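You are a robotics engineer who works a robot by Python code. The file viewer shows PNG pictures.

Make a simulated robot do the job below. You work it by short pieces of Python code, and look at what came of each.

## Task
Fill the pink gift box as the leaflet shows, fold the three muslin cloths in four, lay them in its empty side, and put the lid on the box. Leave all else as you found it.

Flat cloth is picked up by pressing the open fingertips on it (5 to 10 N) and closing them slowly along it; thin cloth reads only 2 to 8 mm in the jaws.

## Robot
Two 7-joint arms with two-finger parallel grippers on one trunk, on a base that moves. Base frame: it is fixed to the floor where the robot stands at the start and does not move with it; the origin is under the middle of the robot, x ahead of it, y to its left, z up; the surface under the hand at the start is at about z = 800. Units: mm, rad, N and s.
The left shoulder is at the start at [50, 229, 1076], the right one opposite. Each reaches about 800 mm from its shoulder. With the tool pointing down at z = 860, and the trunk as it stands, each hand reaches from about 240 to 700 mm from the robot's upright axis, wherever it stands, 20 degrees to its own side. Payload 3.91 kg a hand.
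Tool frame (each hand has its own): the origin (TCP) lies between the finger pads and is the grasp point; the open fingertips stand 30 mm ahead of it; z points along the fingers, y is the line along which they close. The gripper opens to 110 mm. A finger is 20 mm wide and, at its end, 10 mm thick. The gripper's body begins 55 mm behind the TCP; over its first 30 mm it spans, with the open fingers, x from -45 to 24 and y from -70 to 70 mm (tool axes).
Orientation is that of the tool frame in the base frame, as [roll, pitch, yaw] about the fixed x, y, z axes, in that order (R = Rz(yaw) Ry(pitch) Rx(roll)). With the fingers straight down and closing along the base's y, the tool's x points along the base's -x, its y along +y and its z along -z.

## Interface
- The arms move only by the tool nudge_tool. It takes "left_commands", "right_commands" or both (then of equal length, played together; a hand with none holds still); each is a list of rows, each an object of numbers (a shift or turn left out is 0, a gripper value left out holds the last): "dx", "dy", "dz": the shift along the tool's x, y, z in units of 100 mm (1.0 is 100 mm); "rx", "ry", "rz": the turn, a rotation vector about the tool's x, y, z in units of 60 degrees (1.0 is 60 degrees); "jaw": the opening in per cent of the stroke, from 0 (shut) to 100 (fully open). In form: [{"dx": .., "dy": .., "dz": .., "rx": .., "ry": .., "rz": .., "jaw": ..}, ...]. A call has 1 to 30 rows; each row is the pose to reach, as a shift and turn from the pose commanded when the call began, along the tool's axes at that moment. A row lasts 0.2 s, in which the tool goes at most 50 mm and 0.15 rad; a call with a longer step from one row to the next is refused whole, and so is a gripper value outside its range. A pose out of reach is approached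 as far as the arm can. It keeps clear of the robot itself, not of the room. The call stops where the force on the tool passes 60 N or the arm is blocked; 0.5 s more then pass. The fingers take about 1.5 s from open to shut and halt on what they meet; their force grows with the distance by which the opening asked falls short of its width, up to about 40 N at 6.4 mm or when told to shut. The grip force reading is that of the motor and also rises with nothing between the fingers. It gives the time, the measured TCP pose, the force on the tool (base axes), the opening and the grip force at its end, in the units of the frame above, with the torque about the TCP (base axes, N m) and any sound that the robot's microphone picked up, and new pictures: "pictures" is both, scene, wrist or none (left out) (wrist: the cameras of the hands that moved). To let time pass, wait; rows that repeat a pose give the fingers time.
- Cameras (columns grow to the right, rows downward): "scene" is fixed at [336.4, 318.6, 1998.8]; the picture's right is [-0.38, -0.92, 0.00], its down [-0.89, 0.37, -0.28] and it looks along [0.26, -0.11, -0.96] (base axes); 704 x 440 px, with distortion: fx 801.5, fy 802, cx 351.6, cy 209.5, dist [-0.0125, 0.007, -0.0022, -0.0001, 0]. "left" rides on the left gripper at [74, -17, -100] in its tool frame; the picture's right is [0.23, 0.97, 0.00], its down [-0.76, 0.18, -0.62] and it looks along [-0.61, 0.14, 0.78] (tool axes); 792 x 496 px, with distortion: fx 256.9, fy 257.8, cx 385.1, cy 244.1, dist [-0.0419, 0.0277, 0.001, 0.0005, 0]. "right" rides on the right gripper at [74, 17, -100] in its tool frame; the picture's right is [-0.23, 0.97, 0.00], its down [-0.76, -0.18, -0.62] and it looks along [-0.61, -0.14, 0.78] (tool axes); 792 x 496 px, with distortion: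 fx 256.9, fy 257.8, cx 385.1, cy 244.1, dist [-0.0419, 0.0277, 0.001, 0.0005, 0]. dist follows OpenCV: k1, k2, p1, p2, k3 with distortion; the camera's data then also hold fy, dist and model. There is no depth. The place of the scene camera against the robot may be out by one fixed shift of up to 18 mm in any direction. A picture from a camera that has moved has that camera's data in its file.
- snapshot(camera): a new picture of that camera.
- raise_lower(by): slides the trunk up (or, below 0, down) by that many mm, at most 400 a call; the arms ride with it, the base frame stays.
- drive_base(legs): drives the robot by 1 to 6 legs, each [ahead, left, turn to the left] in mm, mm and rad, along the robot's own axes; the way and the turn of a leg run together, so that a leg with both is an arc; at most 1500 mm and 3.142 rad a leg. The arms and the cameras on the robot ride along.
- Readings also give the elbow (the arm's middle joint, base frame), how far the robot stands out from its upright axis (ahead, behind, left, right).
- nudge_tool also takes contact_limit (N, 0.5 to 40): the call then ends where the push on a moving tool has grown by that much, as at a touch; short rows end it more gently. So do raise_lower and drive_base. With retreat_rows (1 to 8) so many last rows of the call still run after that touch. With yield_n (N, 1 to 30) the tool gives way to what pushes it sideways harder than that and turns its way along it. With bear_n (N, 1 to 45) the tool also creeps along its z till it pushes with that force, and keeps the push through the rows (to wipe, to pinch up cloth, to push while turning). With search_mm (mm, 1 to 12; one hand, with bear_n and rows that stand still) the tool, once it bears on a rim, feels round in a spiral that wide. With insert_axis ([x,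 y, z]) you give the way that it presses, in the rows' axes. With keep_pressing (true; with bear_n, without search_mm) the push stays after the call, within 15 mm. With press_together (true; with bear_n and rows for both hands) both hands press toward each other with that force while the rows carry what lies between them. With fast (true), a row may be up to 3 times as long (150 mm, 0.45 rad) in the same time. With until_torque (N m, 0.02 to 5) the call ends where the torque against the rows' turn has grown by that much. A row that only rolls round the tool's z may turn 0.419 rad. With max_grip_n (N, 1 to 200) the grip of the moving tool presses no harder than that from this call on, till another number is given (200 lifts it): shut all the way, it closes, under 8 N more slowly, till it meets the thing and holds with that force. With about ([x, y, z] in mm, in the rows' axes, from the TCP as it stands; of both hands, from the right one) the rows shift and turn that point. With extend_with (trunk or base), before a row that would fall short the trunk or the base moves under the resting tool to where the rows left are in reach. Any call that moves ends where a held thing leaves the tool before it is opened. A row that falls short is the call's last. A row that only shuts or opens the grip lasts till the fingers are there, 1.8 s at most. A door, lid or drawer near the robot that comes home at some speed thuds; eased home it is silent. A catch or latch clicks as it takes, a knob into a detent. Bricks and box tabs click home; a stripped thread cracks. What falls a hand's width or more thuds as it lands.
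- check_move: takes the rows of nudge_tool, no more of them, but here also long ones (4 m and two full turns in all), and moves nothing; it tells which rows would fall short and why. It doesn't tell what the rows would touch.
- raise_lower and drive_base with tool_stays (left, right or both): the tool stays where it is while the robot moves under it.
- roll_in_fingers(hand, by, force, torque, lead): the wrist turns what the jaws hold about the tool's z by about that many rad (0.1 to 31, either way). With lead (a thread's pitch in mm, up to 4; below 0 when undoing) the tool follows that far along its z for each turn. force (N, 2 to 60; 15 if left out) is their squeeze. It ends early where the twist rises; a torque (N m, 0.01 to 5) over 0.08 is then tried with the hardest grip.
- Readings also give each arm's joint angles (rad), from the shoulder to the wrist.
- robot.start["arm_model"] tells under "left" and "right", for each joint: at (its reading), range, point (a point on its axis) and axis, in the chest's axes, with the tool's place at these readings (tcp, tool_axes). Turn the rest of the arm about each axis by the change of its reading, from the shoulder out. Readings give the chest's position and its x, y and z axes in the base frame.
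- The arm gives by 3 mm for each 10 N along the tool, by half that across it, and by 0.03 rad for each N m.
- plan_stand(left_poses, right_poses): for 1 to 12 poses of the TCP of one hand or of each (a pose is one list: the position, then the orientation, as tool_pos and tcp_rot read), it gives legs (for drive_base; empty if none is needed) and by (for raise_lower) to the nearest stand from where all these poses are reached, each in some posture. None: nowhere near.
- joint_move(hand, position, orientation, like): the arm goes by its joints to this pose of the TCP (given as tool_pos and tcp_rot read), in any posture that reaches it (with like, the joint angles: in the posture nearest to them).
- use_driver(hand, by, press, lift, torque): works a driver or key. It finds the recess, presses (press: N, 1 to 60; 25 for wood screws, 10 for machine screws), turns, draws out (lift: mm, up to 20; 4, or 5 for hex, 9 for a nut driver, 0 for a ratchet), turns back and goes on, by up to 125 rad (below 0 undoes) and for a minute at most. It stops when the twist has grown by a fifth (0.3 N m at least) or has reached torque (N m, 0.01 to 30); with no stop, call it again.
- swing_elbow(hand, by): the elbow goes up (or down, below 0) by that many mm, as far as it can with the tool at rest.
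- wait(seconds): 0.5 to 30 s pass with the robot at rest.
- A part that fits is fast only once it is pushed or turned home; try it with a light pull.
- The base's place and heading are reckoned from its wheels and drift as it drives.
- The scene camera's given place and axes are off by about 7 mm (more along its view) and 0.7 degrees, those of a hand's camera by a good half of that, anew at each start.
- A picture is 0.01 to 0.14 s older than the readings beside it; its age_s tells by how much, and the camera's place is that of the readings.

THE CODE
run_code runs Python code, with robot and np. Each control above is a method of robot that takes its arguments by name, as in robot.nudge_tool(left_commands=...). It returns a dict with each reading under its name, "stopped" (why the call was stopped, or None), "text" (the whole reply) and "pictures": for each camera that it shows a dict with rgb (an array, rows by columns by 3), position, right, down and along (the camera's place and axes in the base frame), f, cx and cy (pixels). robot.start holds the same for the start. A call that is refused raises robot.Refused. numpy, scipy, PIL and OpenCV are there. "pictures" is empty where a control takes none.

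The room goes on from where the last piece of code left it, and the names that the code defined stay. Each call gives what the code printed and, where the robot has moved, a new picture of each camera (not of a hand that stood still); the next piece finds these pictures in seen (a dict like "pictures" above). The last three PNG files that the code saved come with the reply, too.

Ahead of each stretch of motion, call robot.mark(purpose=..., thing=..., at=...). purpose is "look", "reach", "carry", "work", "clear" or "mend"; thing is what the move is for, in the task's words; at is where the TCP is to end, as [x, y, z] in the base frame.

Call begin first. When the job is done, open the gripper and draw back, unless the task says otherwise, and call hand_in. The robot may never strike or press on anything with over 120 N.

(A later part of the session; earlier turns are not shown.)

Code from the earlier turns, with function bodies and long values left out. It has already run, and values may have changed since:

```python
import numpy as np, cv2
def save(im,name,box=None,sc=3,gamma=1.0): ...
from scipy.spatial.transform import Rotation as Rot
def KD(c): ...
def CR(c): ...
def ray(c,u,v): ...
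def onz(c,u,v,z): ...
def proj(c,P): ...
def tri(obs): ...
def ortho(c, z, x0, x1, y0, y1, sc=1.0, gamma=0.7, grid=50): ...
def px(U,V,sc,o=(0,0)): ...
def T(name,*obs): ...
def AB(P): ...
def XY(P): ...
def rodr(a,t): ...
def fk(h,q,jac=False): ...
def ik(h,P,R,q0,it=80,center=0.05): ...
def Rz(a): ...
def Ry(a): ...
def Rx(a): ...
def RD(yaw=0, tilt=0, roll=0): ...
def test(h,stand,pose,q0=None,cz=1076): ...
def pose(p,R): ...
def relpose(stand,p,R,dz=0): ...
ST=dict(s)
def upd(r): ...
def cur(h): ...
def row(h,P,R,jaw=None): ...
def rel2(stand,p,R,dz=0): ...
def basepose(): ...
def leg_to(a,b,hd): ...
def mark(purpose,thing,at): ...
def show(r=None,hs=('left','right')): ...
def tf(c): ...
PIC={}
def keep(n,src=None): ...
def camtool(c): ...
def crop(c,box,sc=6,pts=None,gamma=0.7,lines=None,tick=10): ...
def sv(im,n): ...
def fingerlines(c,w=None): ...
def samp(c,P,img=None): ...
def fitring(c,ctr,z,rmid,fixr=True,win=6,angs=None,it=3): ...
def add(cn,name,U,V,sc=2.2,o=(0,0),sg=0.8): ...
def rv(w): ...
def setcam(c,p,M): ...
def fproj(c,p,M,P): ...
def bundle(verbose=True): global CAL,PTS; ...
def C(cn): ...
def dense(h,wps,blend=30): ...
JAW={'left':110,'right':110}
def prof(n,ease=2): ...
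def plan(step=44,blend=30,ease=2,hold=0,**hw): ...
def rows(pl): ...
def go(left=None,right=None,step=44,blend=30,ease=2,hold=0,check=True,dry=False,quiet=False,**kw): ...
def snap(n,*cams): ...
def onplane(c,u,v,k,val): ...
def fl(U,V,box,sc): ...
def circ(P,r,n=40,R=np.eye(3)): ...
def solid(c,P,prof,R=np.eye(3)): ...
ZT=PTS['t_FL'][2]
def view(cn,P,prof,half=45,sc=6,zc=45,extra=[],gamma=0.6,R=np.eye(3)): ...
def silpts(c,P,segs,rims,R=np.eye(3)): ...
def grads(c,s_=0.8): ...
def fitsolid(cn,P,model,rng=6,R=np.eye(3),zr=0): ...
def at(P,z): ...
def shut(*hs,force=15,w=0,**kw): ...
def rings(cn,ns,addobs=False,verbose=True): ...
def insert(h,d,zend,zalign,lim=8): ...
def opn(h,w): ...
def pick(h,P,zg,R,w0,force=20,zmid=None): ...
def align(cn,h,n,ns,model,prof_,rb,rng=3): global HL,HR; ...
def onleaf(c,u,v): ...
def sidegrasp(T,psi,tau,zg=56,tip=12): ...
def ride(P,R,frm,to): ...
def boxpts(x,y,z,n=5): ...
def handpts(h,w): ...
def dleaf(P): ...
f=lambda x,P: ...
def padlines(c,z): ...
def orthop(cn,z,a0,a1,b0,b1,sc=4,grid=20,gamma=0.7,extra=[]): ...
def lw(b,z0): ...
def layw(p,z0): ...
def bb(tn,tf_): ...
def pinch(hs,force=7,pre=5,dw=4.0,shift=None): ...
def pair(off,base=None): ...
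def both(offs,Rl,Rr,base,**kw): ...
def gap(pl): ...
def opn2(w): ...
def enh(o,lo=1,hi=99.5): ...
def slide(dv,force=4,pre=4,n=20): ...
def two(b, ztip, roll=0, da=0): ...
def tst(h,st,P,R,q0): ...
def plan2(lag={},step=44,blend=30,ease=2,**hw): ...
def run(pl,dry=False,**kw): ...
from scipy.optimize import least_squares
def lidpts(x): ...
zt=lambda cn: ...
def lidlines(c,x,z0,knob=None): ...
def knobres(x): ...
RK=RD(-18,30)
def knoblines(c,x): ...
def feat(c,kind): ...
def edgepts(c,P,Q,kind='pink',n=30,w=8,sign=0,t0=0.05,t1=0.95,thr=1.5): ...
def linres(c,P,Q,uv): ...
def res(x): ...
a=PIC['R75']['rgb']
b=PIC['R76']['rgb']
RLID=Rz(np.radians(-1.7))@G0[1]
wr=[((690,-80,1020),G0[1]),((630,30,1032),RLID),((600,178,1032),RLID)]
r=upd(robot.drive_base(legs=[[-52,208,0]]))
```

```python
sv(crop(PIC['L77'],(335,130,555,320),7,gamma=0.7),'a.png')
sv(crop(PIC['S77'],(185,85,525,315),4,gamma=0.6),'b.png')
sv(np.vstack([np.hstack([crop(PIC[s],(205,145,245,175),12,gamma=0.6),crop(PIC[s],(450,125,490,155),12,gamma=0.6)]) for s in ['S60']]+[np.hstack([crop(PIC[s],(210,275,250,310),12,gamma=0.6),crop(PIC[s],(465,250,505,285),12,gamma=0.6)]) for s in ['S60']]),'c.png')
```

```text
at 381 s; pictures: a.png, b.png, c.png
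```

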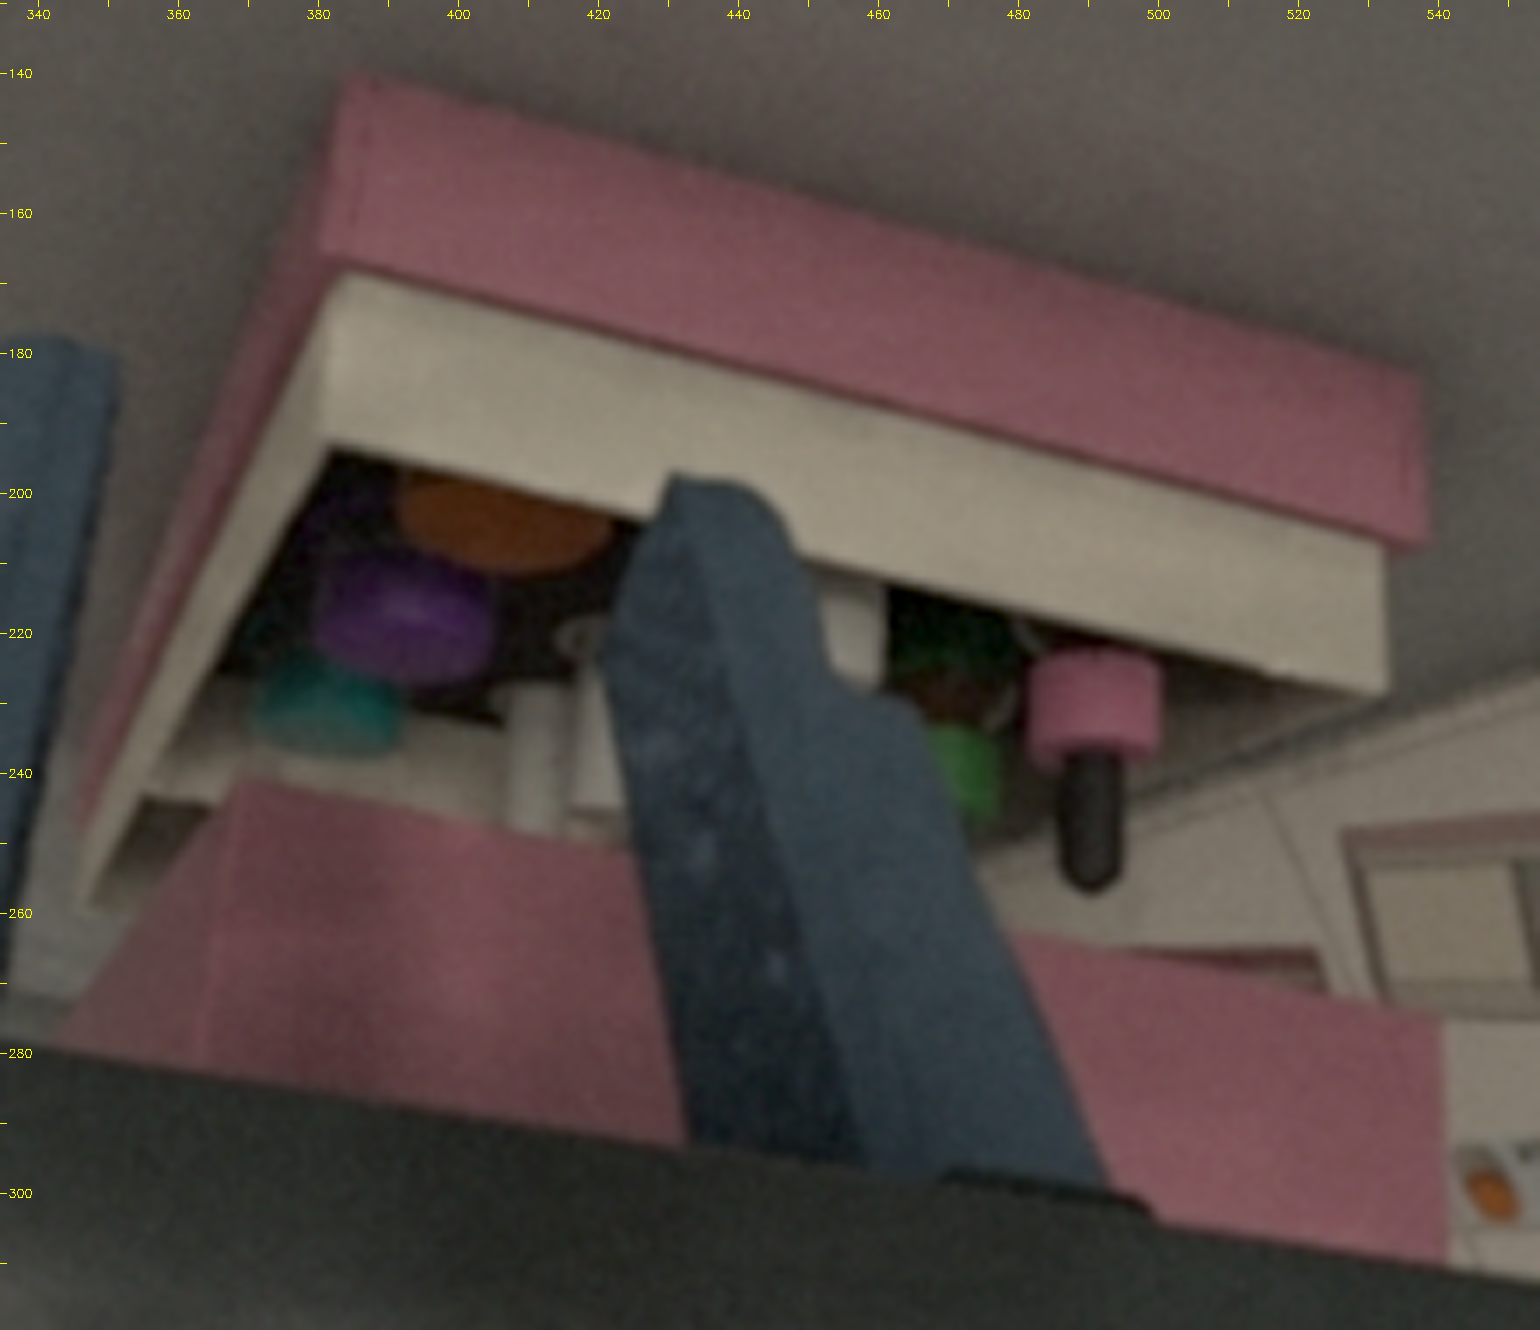

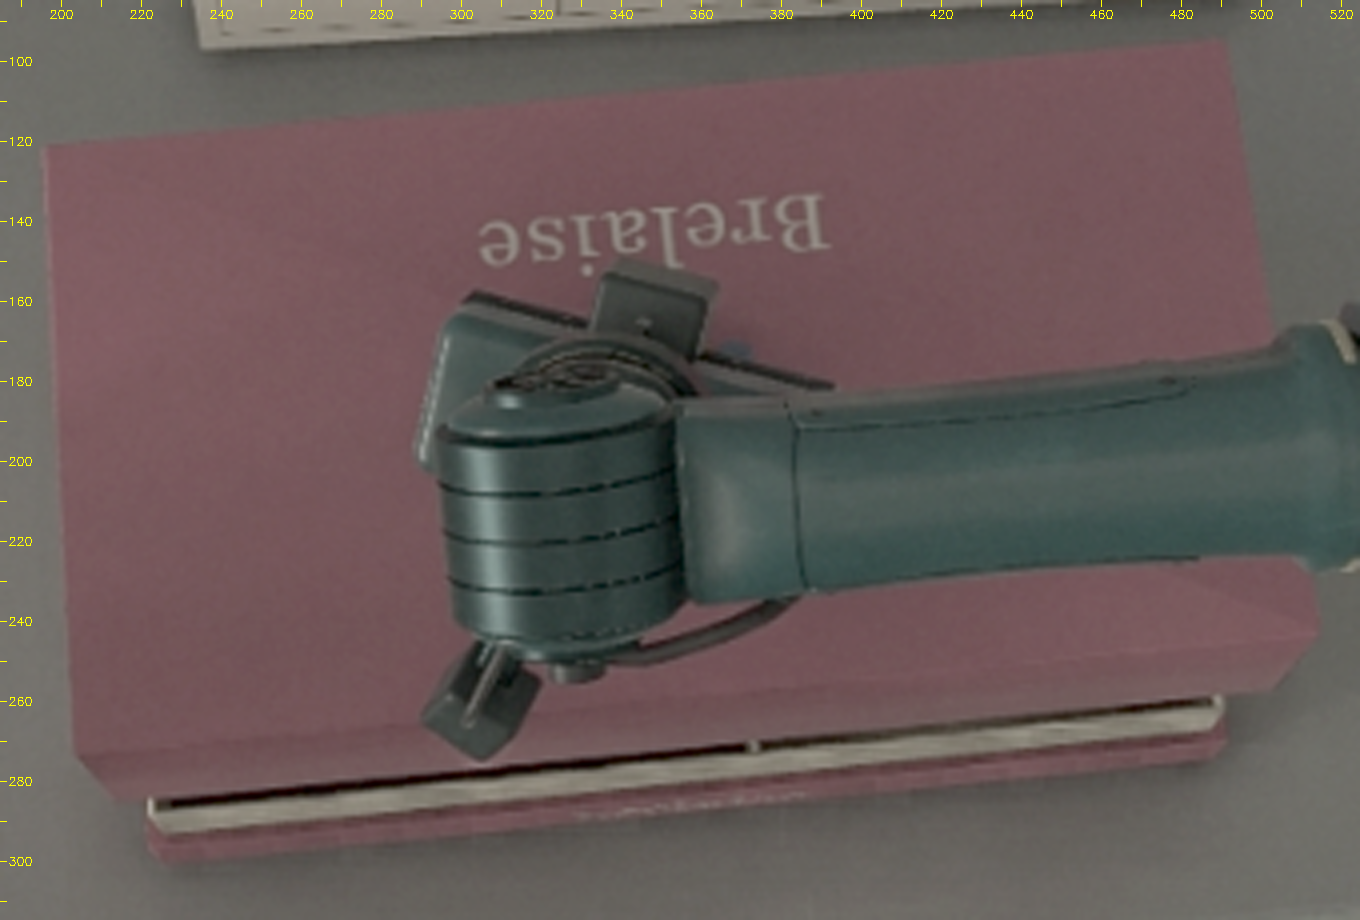

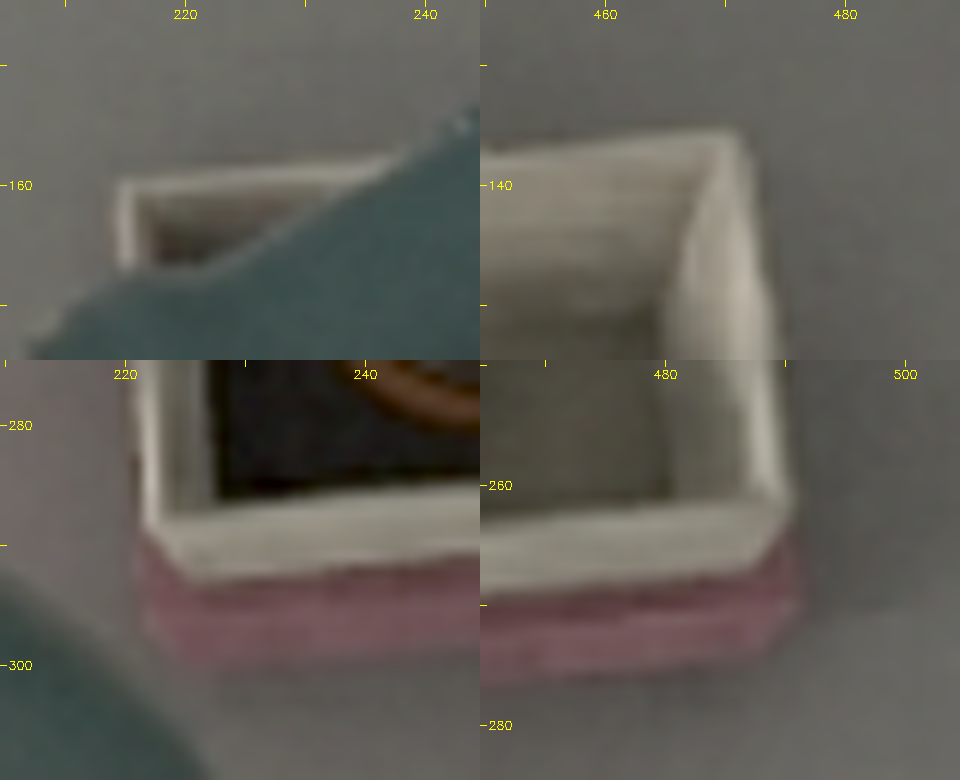

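```python
def rect(cx,cy,yw,W,L,z0,z1,rx=0,ry=0):
    A=Rz(np.radians(yw))@Ry(np.radians(ry))@Rx(np.radians(rx));o={}
    for fn,sa in(('F',-1),('B',1)):
        for ln,sb in(('L',1),('R',-1)):
            for tn,z in(('b',0),('t',z1-z0)): o[fn+ln+tn]=A@np.array([sa*W/2,sb*L/2,z])+[cx,cy,z0]
    return o
# x: box a,b,yaw,W,L,hb,inset,hn | lid a,b,yaw,zb,rx,ry,H,dW,dL | left cam d(3), r(3)
def model(x):
    B=rect(x[0],x[1],x[2],x[3],x[4],ZT,ZT+x[5]);N=rect(x[0],x[1],x[2],x[3]-2*x[6],x[4]-2*x[6],ZT+x[5],ZT+x[7])
    Ld=rect(x[8],x[9],x[10],x[3]+x[15],x[4]+x[16],x[11],x[11]+x[14],x[12],x[13])
    o={}
    for p,m in(('B',B),('N',N),('D',Ld)): o.update({p+k:v for k,v in m.items()})
    return o
def camx(cn,x):
    c=C(cn)
    if cn[0]=='S':return c
    c=dict(c);Rr=Rot.from_rotvec(np.radians(x[20:23])).as_matrix();c['position']=np.array(c['position'])+x[17:20]
    for k in('right','down','along'):c[k]=Rr@np.array(c[k])
    return c
PO=[('L77','BFLb',384,139.7),('L77','BBLb',537.5,183.3),('L77','BFLt',380.3,165.3),('L77','BBLt',538.7,207.8),('L77','NFLb',383.3,168.5),('L77','NBLt',533,228.5),('L77','NFRt',346.3,258.5),('L77','DFLb',369,241),('L77','DBLb',540.7,274.8),
('S60','NBLt',214.3,159.4),('S60','NBRt',471,135.3),('S60','NFLt',221.6,288.5),('S60','NFRt',490.5,262),('S60','BFLb',225.5,300.8),('S60','BFRb',487.5,274.2),('S60','BFLt',221.5,295.5),('S60','BFRt',491.3,269.5),
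('S77','DBLt',195.7,121.2),('S77','DBRt',490.5,94.3),('S77','DFLt',203.3,273),('S77','DFRt',514.5,243),('S77','DFLb',213.5,285),('S77','DFRb',502.5,257)]
x0=np.array([558,372,1,203,391,32,4,60, 558,372,1,915,0,0,80,0,0, 0,-10,0,0,0,0.])
def prior(x): return np.r_[x[15]/2,x[16]/2,x[17]/8,(x[18]+10)/8,x[19]/3,x[20:23]/0.6,x[12]/0.5,x[13]/0.5,(x[14]-80.5)/1.5]*0.5
def res(x):
    o=model(x);cs={cn:camx(cn,x) for cn in set(p[0] for p in PO)}
    return np.r_[np.concatenate([proj(cs[cn],o[k])[0]-[u,v] for cn,k,u,v in PO]),prior(x)]
s=least_squares(res,x0);X=s.x
def rep(X):
    print('box',X[:8].round(2),'\nlid',X[8:17].round(2),'\ncam',X[17:].round(2),'\nbox-lid',(X[0:3]-X[8:11]).round(2),'gap over rim',round(X[11]-ZT-X[7],1))
np.set_printoptions(precision=2,suppress=True)
rep(X);print(res(X)[:2*len(PO)].reshape(-1,2).round(1).tolist())
```

```text
box [558.3  376.09   0.81 205.88 395.59  33.87   5.    61.92] 
lid [558.54 374.1    0.71 915.95   0.33  -0.03  79.51   0.21  -0.24] 
cam [ 1.61 -5.11 -1.16 -0.52 -0.11 -0.75] 
box-lid [-0.24  1.99  0.1 ] gap over rim 56.2
[[0.4, -0.1], [0.2, -0.0], [-0.0, 0.2], [0.1, -0.6], [0.3, 0.5], [0.1, 0.1], [-0.5, 0.3], [-0.4, -0.3], [-0.3, 0.1], [0.2, 0.2], [0.2, -0.1], [0.4, 0.5], [-0.0, 0.3], [-0.3, -0.5], [-0.1, -0.2], [0.2, 0.8], [-0.1, -0.1], [-0.1, -0.3], [0.1, 0.1], [-0.1, -0.1], [-0.2, -0.1], [-0.2, -0.2], [0.1, -0.2]]
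at 381 s; pictures: none, as the robot has not moved
```

```python
P,R=cur('right');mark('carry','lid',P+[0,2,-84])
go(right=[(P+[-0.2,2.0,-50],R)],step=14)
snap(78,'left','right','scene')
sv(crop(PIC['L78'],(335,130,555,320),7,gamma=0.7),'a.png')
sv(crop(PIC['S78'],(185,85,525,315),4,gamma=0.6),'b.png')
print(cur('right')[0]-P,np.degrees(Rot.from_matrix(cur('right')[1]@R.T).as_rotvec()))
```

```text
stopped: None | t 383.5 {}
right [548.88 390.3  983.5 ] z [0.474, -0.168, -0.864] yaw -19.6 F [-0.45 -0.24 -1.6 ] w 26.8 g 39.9 q [ 109.   22.  -95.  116. -101.   96.  -68.] elb [ 454.9  122.2 1169.1]
NOTE ["right joints allow a turn about the tool's z of: [4.189, -1.745]", 'stops so far: 1']
[ -0.29   2.42 -49.4 ] [0.09 0.09 0.03]
at 384 s; pictures: scene, right, a.png, b.png
```

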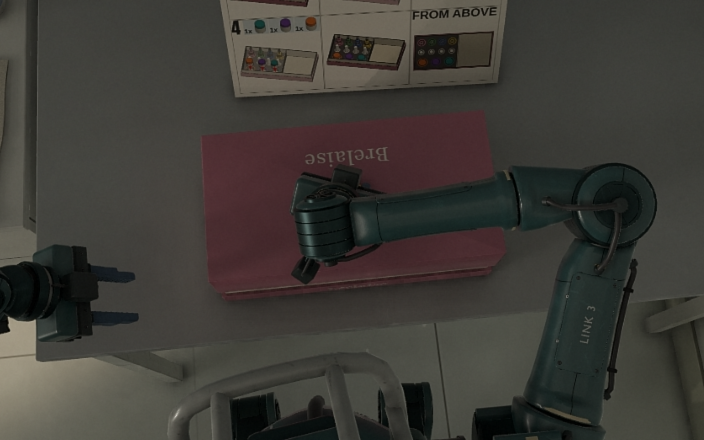

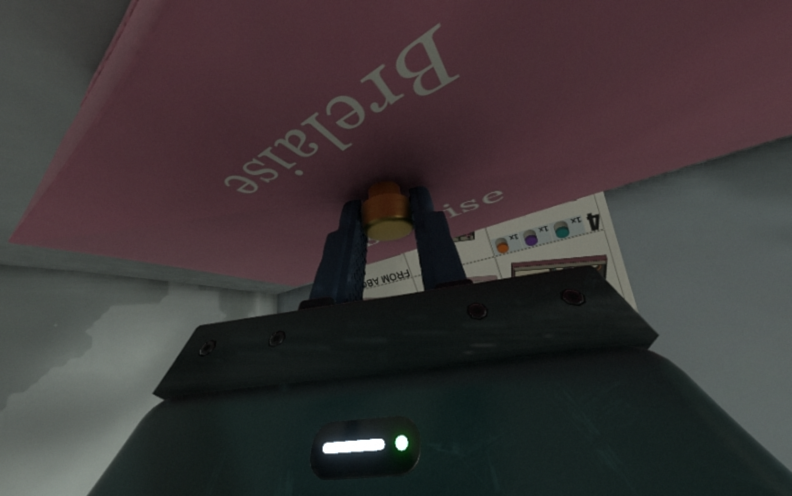

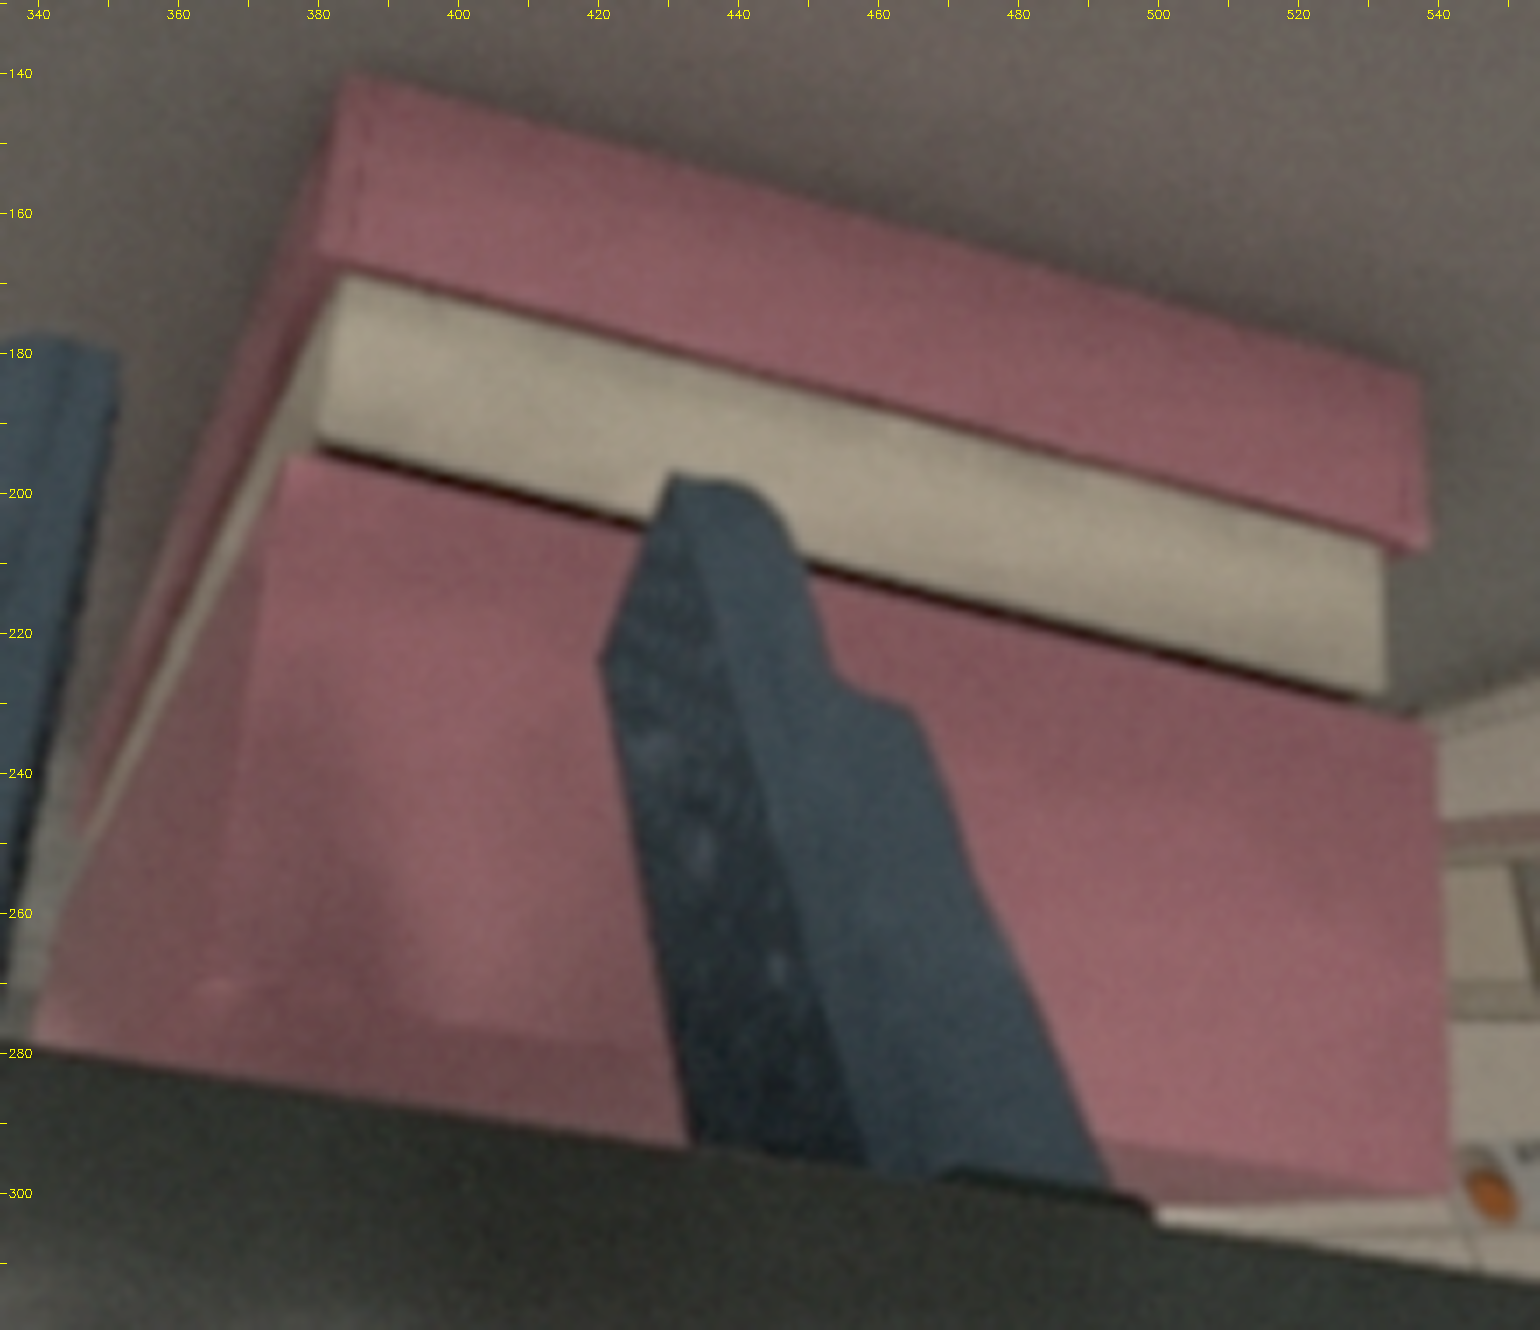

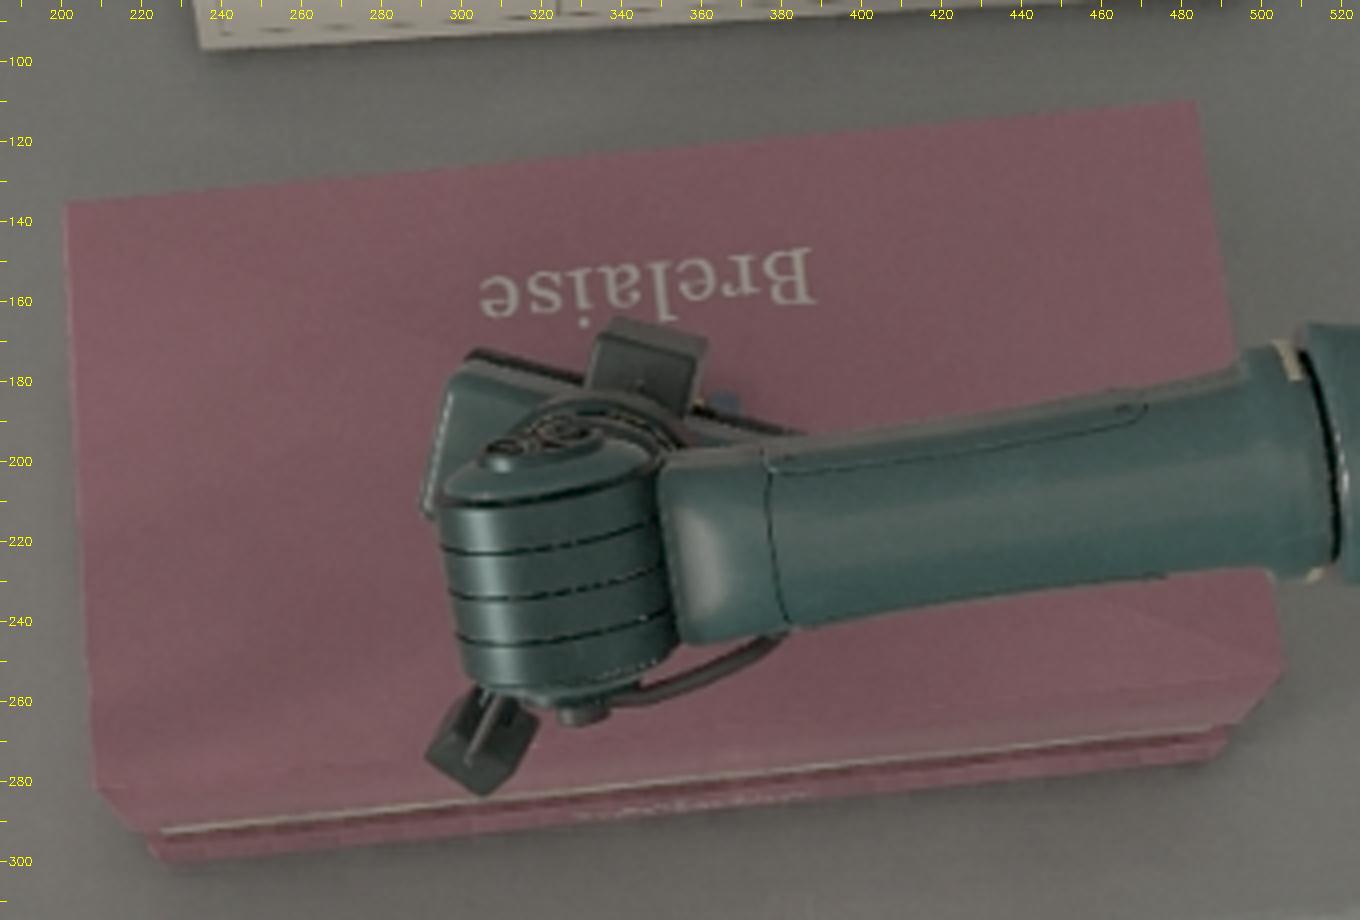

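```python
PO0=[p for p in PO if p[1][0]!='D']
PO=[(('L78' if p[0]=='L77' else p[0]),)+p[1:] for p in PO0]+[('L78','DFLb',375.8,194.3),('L78','DBLb',539.7,232.5),('L78','DFLt',365.5,271),('L78','DBLt',541.7,300.3),
('S78','DBLt',200.8,135.3),('S78','DBRt',483.7,109.7),('S78','DFLt',208.7,281.3),('S78','DFRt',505.5,252.5),('S78','DFLb',218,292.5),('S78','DFRb',494,265.3)]
x1=X.copy();x1[11]-=49
s=least_squares(res,x1);X2=s.x;rep(X2);print(res(X2)[:2*len(PO)].reshape(-1,2).round(1).tolist())
d=X2[0:2]-X2[8:10]
P,R=cur('right');ZSEAT=P[2]-(X2[11]-ZT-X2[5]);print('seat z',ZSEAT)
if np.abs(d).max()<1.3:
    r=go(right=[(P+[d[0]*0.7,d[1]*0.7,-4],R),([P[0]+d[0]*0.7,P[1]+d[1]*0.7,ZSEAT-3],R)],step=3.5,blend=1,ease=1,contact_limit=5)
    print(ST['right_wrist_torque'])
    snap(79,'left','right','scene')
    sv(crop(PIC['L79'],(335,130,555,320),7,gamma=0.7),'a.png')
```

```text
box [558.3  376.14   0.82 206.15 395.65  33.82   5.04  62.12] 
lid [557.77 376.21   0.68 864.59   0.4    0.18  81.27  -0.3   -0.54] 
cam [ 0.44 -5.2  -1.45 -0.58 -0.26 -0.63] 
box-lid [ 0.53 -0.07  0.14] gap over rim 4.6
[[0.4, -0.0], [0.1, -0.1], [0.1, 0.3], [0.0, -0.7], [0.5, 0.6], [0.0, 0.1], [-0.6, 0.2], [0.1, 0.2], [0.1, -0.2], [0.3, 0.6], [-0.0, 0.3], [-0.3, -0.4], [-0.1, -0.1], [0.2, 0.9], [-0.1, -0.1], [0.3, -0.1], [-0.3, 0.1], [-0.9, -0.3], [0.2, -0.0], [0.2, -0.2], [-0.5, 0.2], [-0.3, -0.6], [-0.0, -0.2], [-0.2, -0.4], [0.6, 0.1]]
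seat z 950.5970012544702
stopped: None | t 386.1 {}
right [549.12 389.85 949.1 ] z [0.475, -0.171, -0.863] yaw -19.7 F [-0.29 -0.08  1.4 ] w 26.8 g 39.6 q [ 105.   21.  -98.  117. -106.   94.  -65.] elb [ 460.78  123.82 1151.9 ]
NOTE ["right joints allow a turn about the tool's z of: [4.189, -1.92]", 'stops so far: 1']
[-0.21, 0.23, -0.07]
at 386 s; pictures: scene, right, a.png
```

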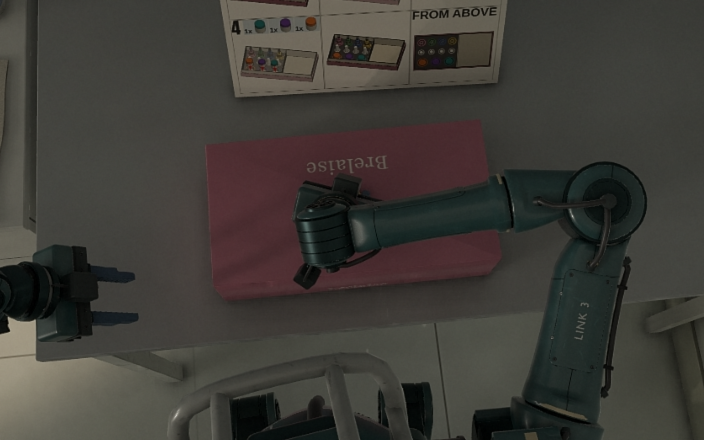

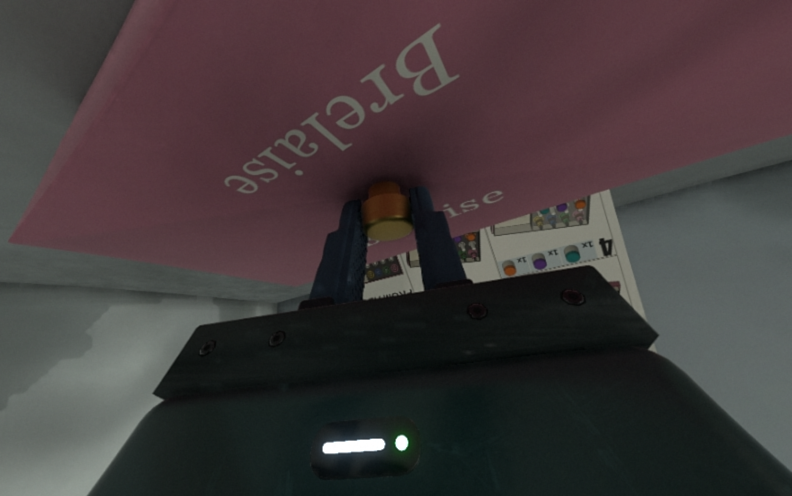

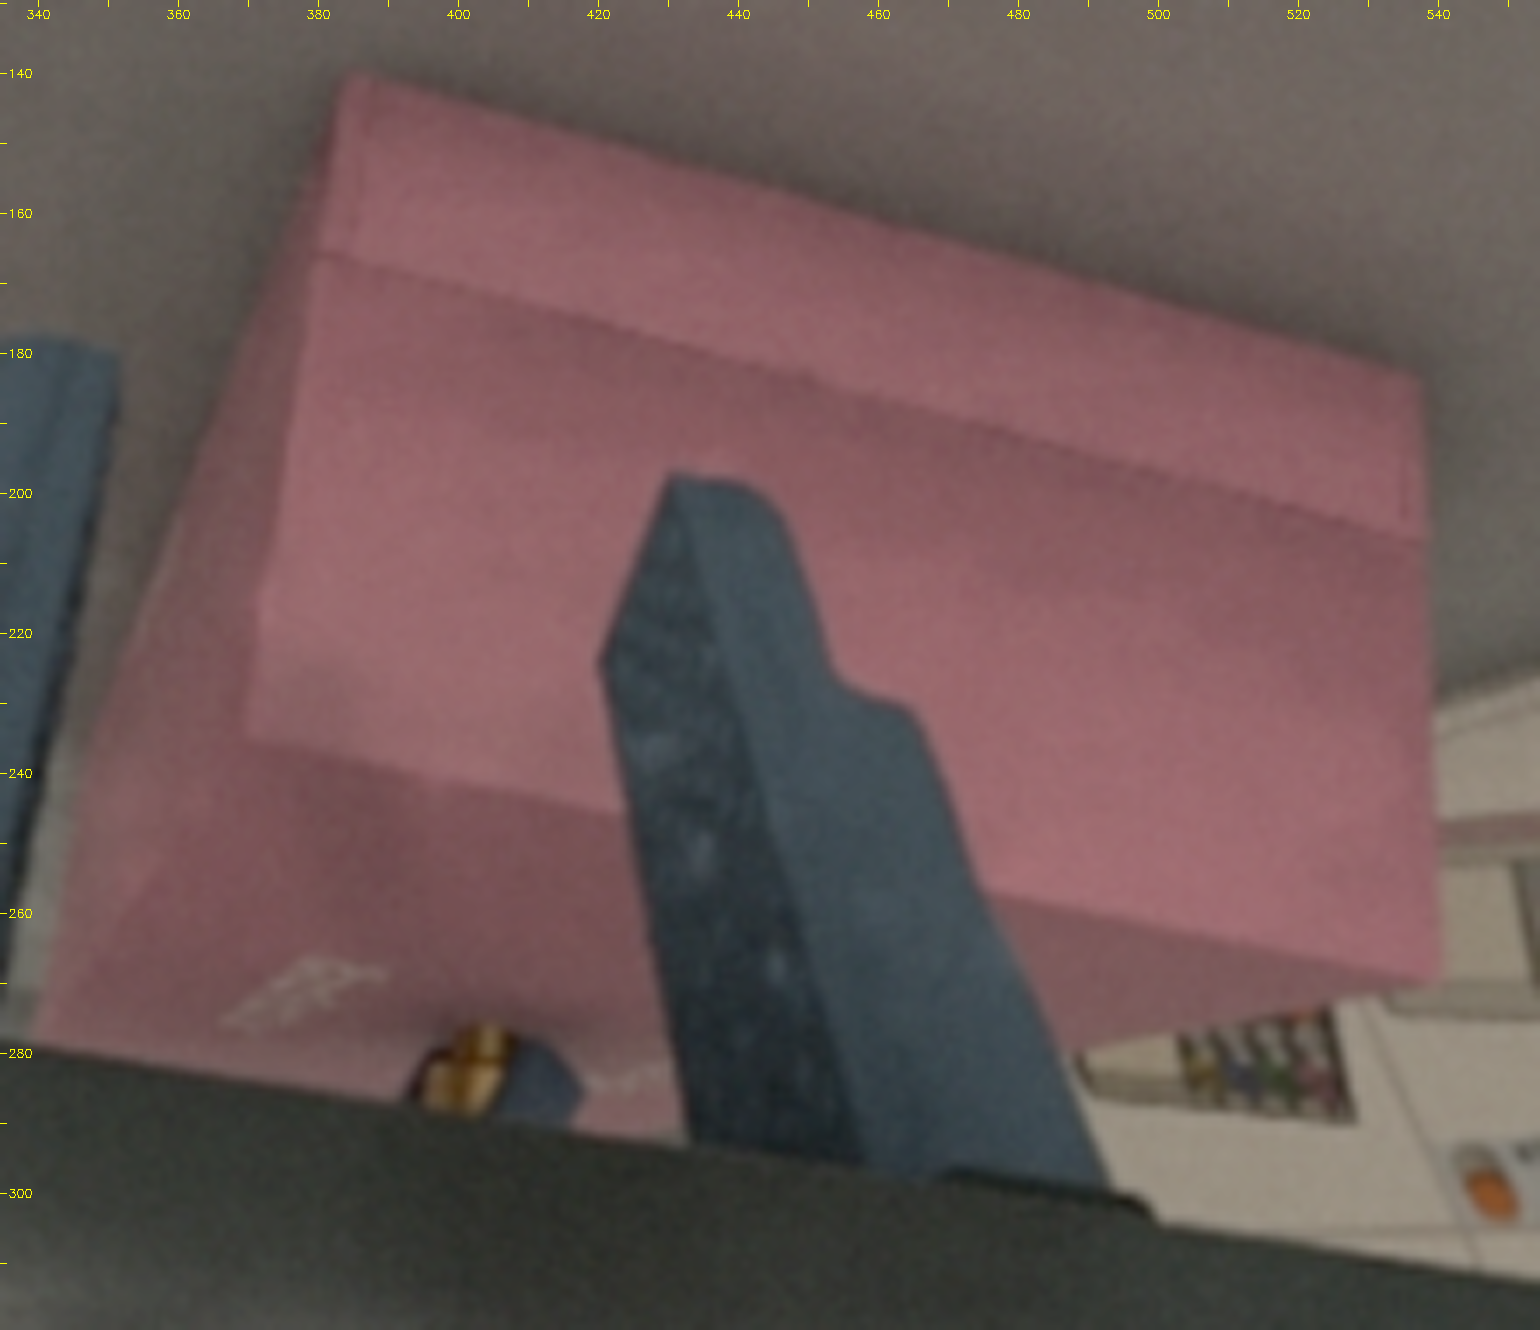

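```python
P,R=cur('right');mark('work','lid',P+[0,0,-2])
r=go(right=[(P+[0,0,-4.5],R)],step=1.5,blend=0.5,ease=1,hold=1,contact_limit=14)
print(ST['right_wrist_torque'],[l for l in r['text'].split('\n') if 'sound' in l or 'click' in l or 'heard' in l])
snap(80,'left','right','scene')
sv(np.hstack([crop(PIC['L79'],(335,130,555,290),3.5 and 4,gamma=0.7),crop(PIC['L80'],(335,130,555,290),4,gamma=0.7)]),'a.png')
```

```text
stopped: None | t 387.6 {}
right [548.87 389.99 948.9 ] z [0.479, -0.172, -0.861] yaw -19.7 F [-0.4  -1.47 11.1 ] w 26.8 g 39.5 q [ 105.   21.  -98.  117. -106.   94.  -65.] elb [ 460.38  124.85 1152.  ]
NOTE ["right joints allow a turn about the tool's z of: [4.189, -1.92]", 'stops so far: 1']
[-0.11, 0.05, 0.05] []
at 388 s; pictures: scene, a.png
```

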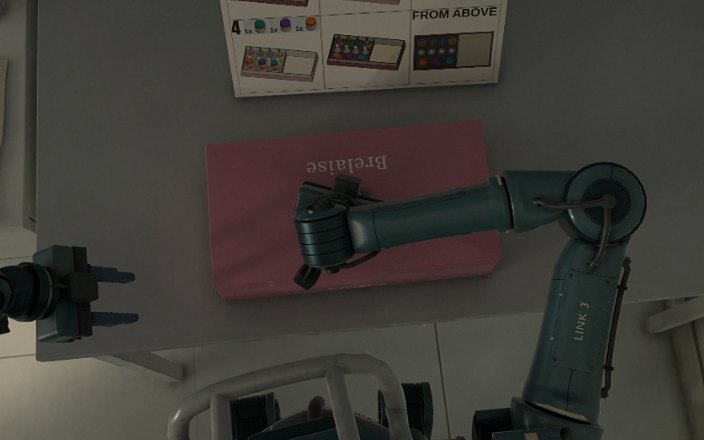

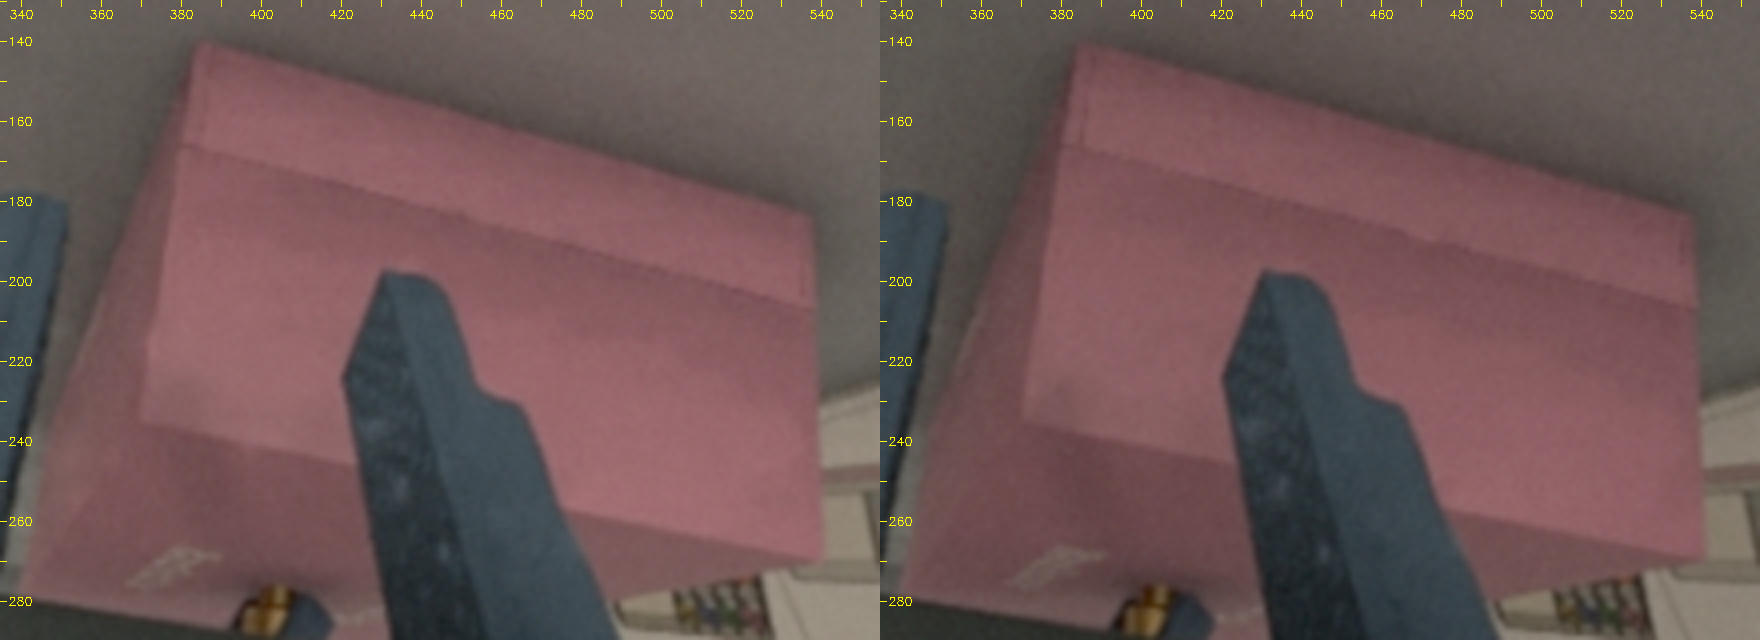

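```python
P,R=cur('right');zk=R[:,2]
END=P+[-45,-110,115]
mark('clear','lid',END)
def row(dp,**k):
    v=R.T@np.array(dp,float)/100;return dict(dx=float(v[0]),dy=float(v[1]),dz=float(v[2]),**k)
r=upd(robot.nudge_tool(right_commands=[row([0,0,5]),row([0,0,5],jaw=60)]));JAW['right']=66;show(r,['right'])
assert ST['right_gripper_width']>55
go(right=[(P-45*zk+[0,0,8],R,80),(END,R,100)],step=32,blend=20)
snap(81,'left','right','scene')
sv(crop(PIC['L81'],(335,130,555,320),5,gamma=0.7),'a.png')
sv(crop(PIC['S81'],(185,85,525,315),4,gamma=0.6),'b.png')
```

```text
stopped: None | t 388.6 {}
right [549.04 390.14 948.9 ] z [0.471, -0.171, -0.865] yaw -19.6 F [ 0.22 -0.04  0.1 ] w 65.8 g 0.1 q [ 105.   21.  -98.  117. -105.   94.  -65.] elb [ 460.38  124.85 1152.  ]
Traceback (most recent call last):
  File "code134", line 8, in <module>
    go(right=[(P-45*zk+[0,0,8],R,80),(END,R,100)],step=32,blend=20)
    ~~^^^^^^^^^^^^^^^^^^^^^^^^^^^^^^^^^^^^^^^^^^^^^^^^^^^^^^^^^^^^^
  File "code14", line 31, in go
    pl=plan(step,blend,ease,hold,left=left,right=right);cm=rows(pl)
                                                           ~~~~^^^^
  File "code14", line 28, in rows
    out[h+'_commands']=[row(h,p[0],p[1],p[2] if ch else None) for p in ps]
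                        ~~~^^^^^^^^^^^^^^^^^^^^^^^^^^^^^^^^^^
TypeError: row() takes 1 positional argument but 4 were given
at 389 s; pictures: scene, right
```

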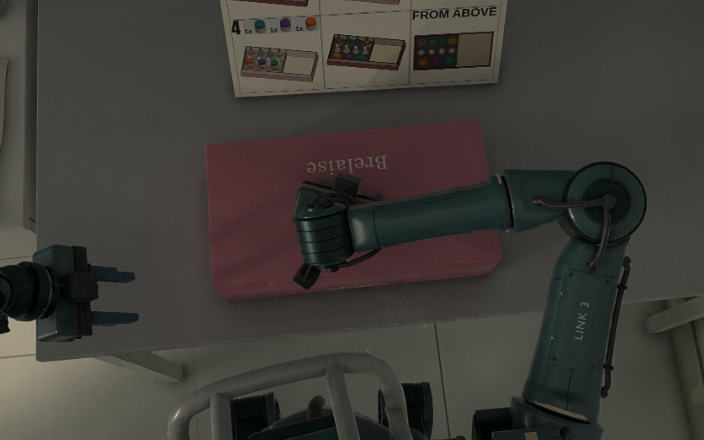

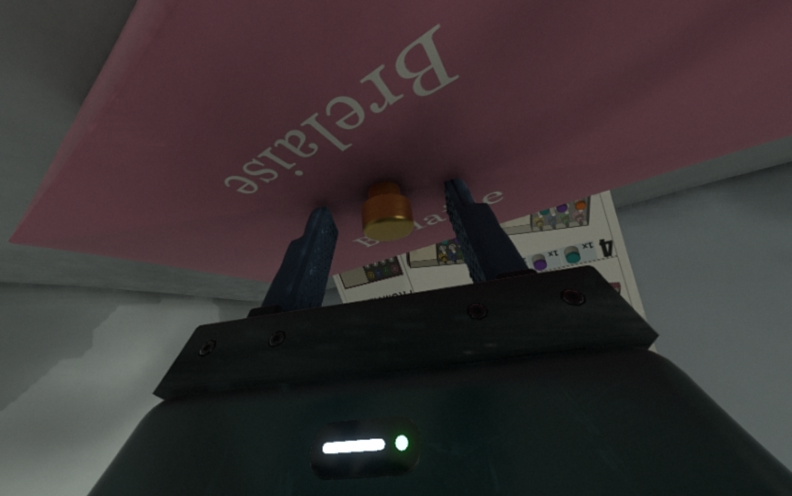

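```python
def row(h,P,R,jaw=None):
    p0,r0=cur(h);v=r0.T@(np.array(P,float)-p0)/100;w=Rot.from_matrix(r0.T@R).as_rotvec()/np.radians(60)
    d=dict(zip(('dx','dy','dz','rx','ry','rz'),map(float,np.r_[v,w])))
    if jaw is not None:d['jaw']=float(min(100,jaw/1.1))
    return d
P,R=cur('right');zk=R[:,2]
w=[(P-45*zk+[0,0,8],R,80),(END,R,100)]
print(rows(plan(32,20,2,0,right=w))['right_commands'][:3])
go(right=w,step=32,blend=20)
snap(81,'left','right','scene')
sv(crop(PIC['L81'],(335,130,555,320),5,gamma=0.7),'a.png')
sv(crop(PIC['S81'],(185,85,525,315),4,gamma=0.6),'b.png')
```

```text
[{'dx': -0.008138079935565975, 'dy': -5.0476908679608814e-05, 'dz': -0.10538180195957761, 'rx': 7.003799182460614e-18, 'ry': -2.4356380651667863e-16, 'rz': 1.308593653549436e-16, 'jaw': 62.58312239134005}, {'dx': -0.02441423980669827, 'dy': -0.00015143072603989499, 'dz': -0.31614540587873263, 'rx': 7.003799182460614e-18, 'ry': -2.4356380651667863e-16, 'rz': 1.308593653549436e-16, 'jaw': 67.74936717402015}, {'dx': -0.08321897793643092, 'dy': -0.10818337177773922, 'dz': -0.5529026297539279, 'rx': 7.003799182460614e-18, 'ry': -2.4356380651667863e-16, 'rz': 1.308593653549436e-16, 'jaw': 74.21947904870134}]
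stopped: None | t 390.7 {}
right [ 503.46  279.28 1062.9 ] z [0.479, -0.165, -0.862] yaw -19.3 F [-0.04 -0.22  0.1 ] w 98.8 g 0.1 q [122.  45. -89. 129. -88. 100. -78.] elb [ 374.33   14.08 1199.  ]
NOTE ["right joints allow a turn about the tool's z of: [4.363, -1.571]", 'stops so far: 1']
at 391 s; pictures: scene, right, a.png, b.png
```

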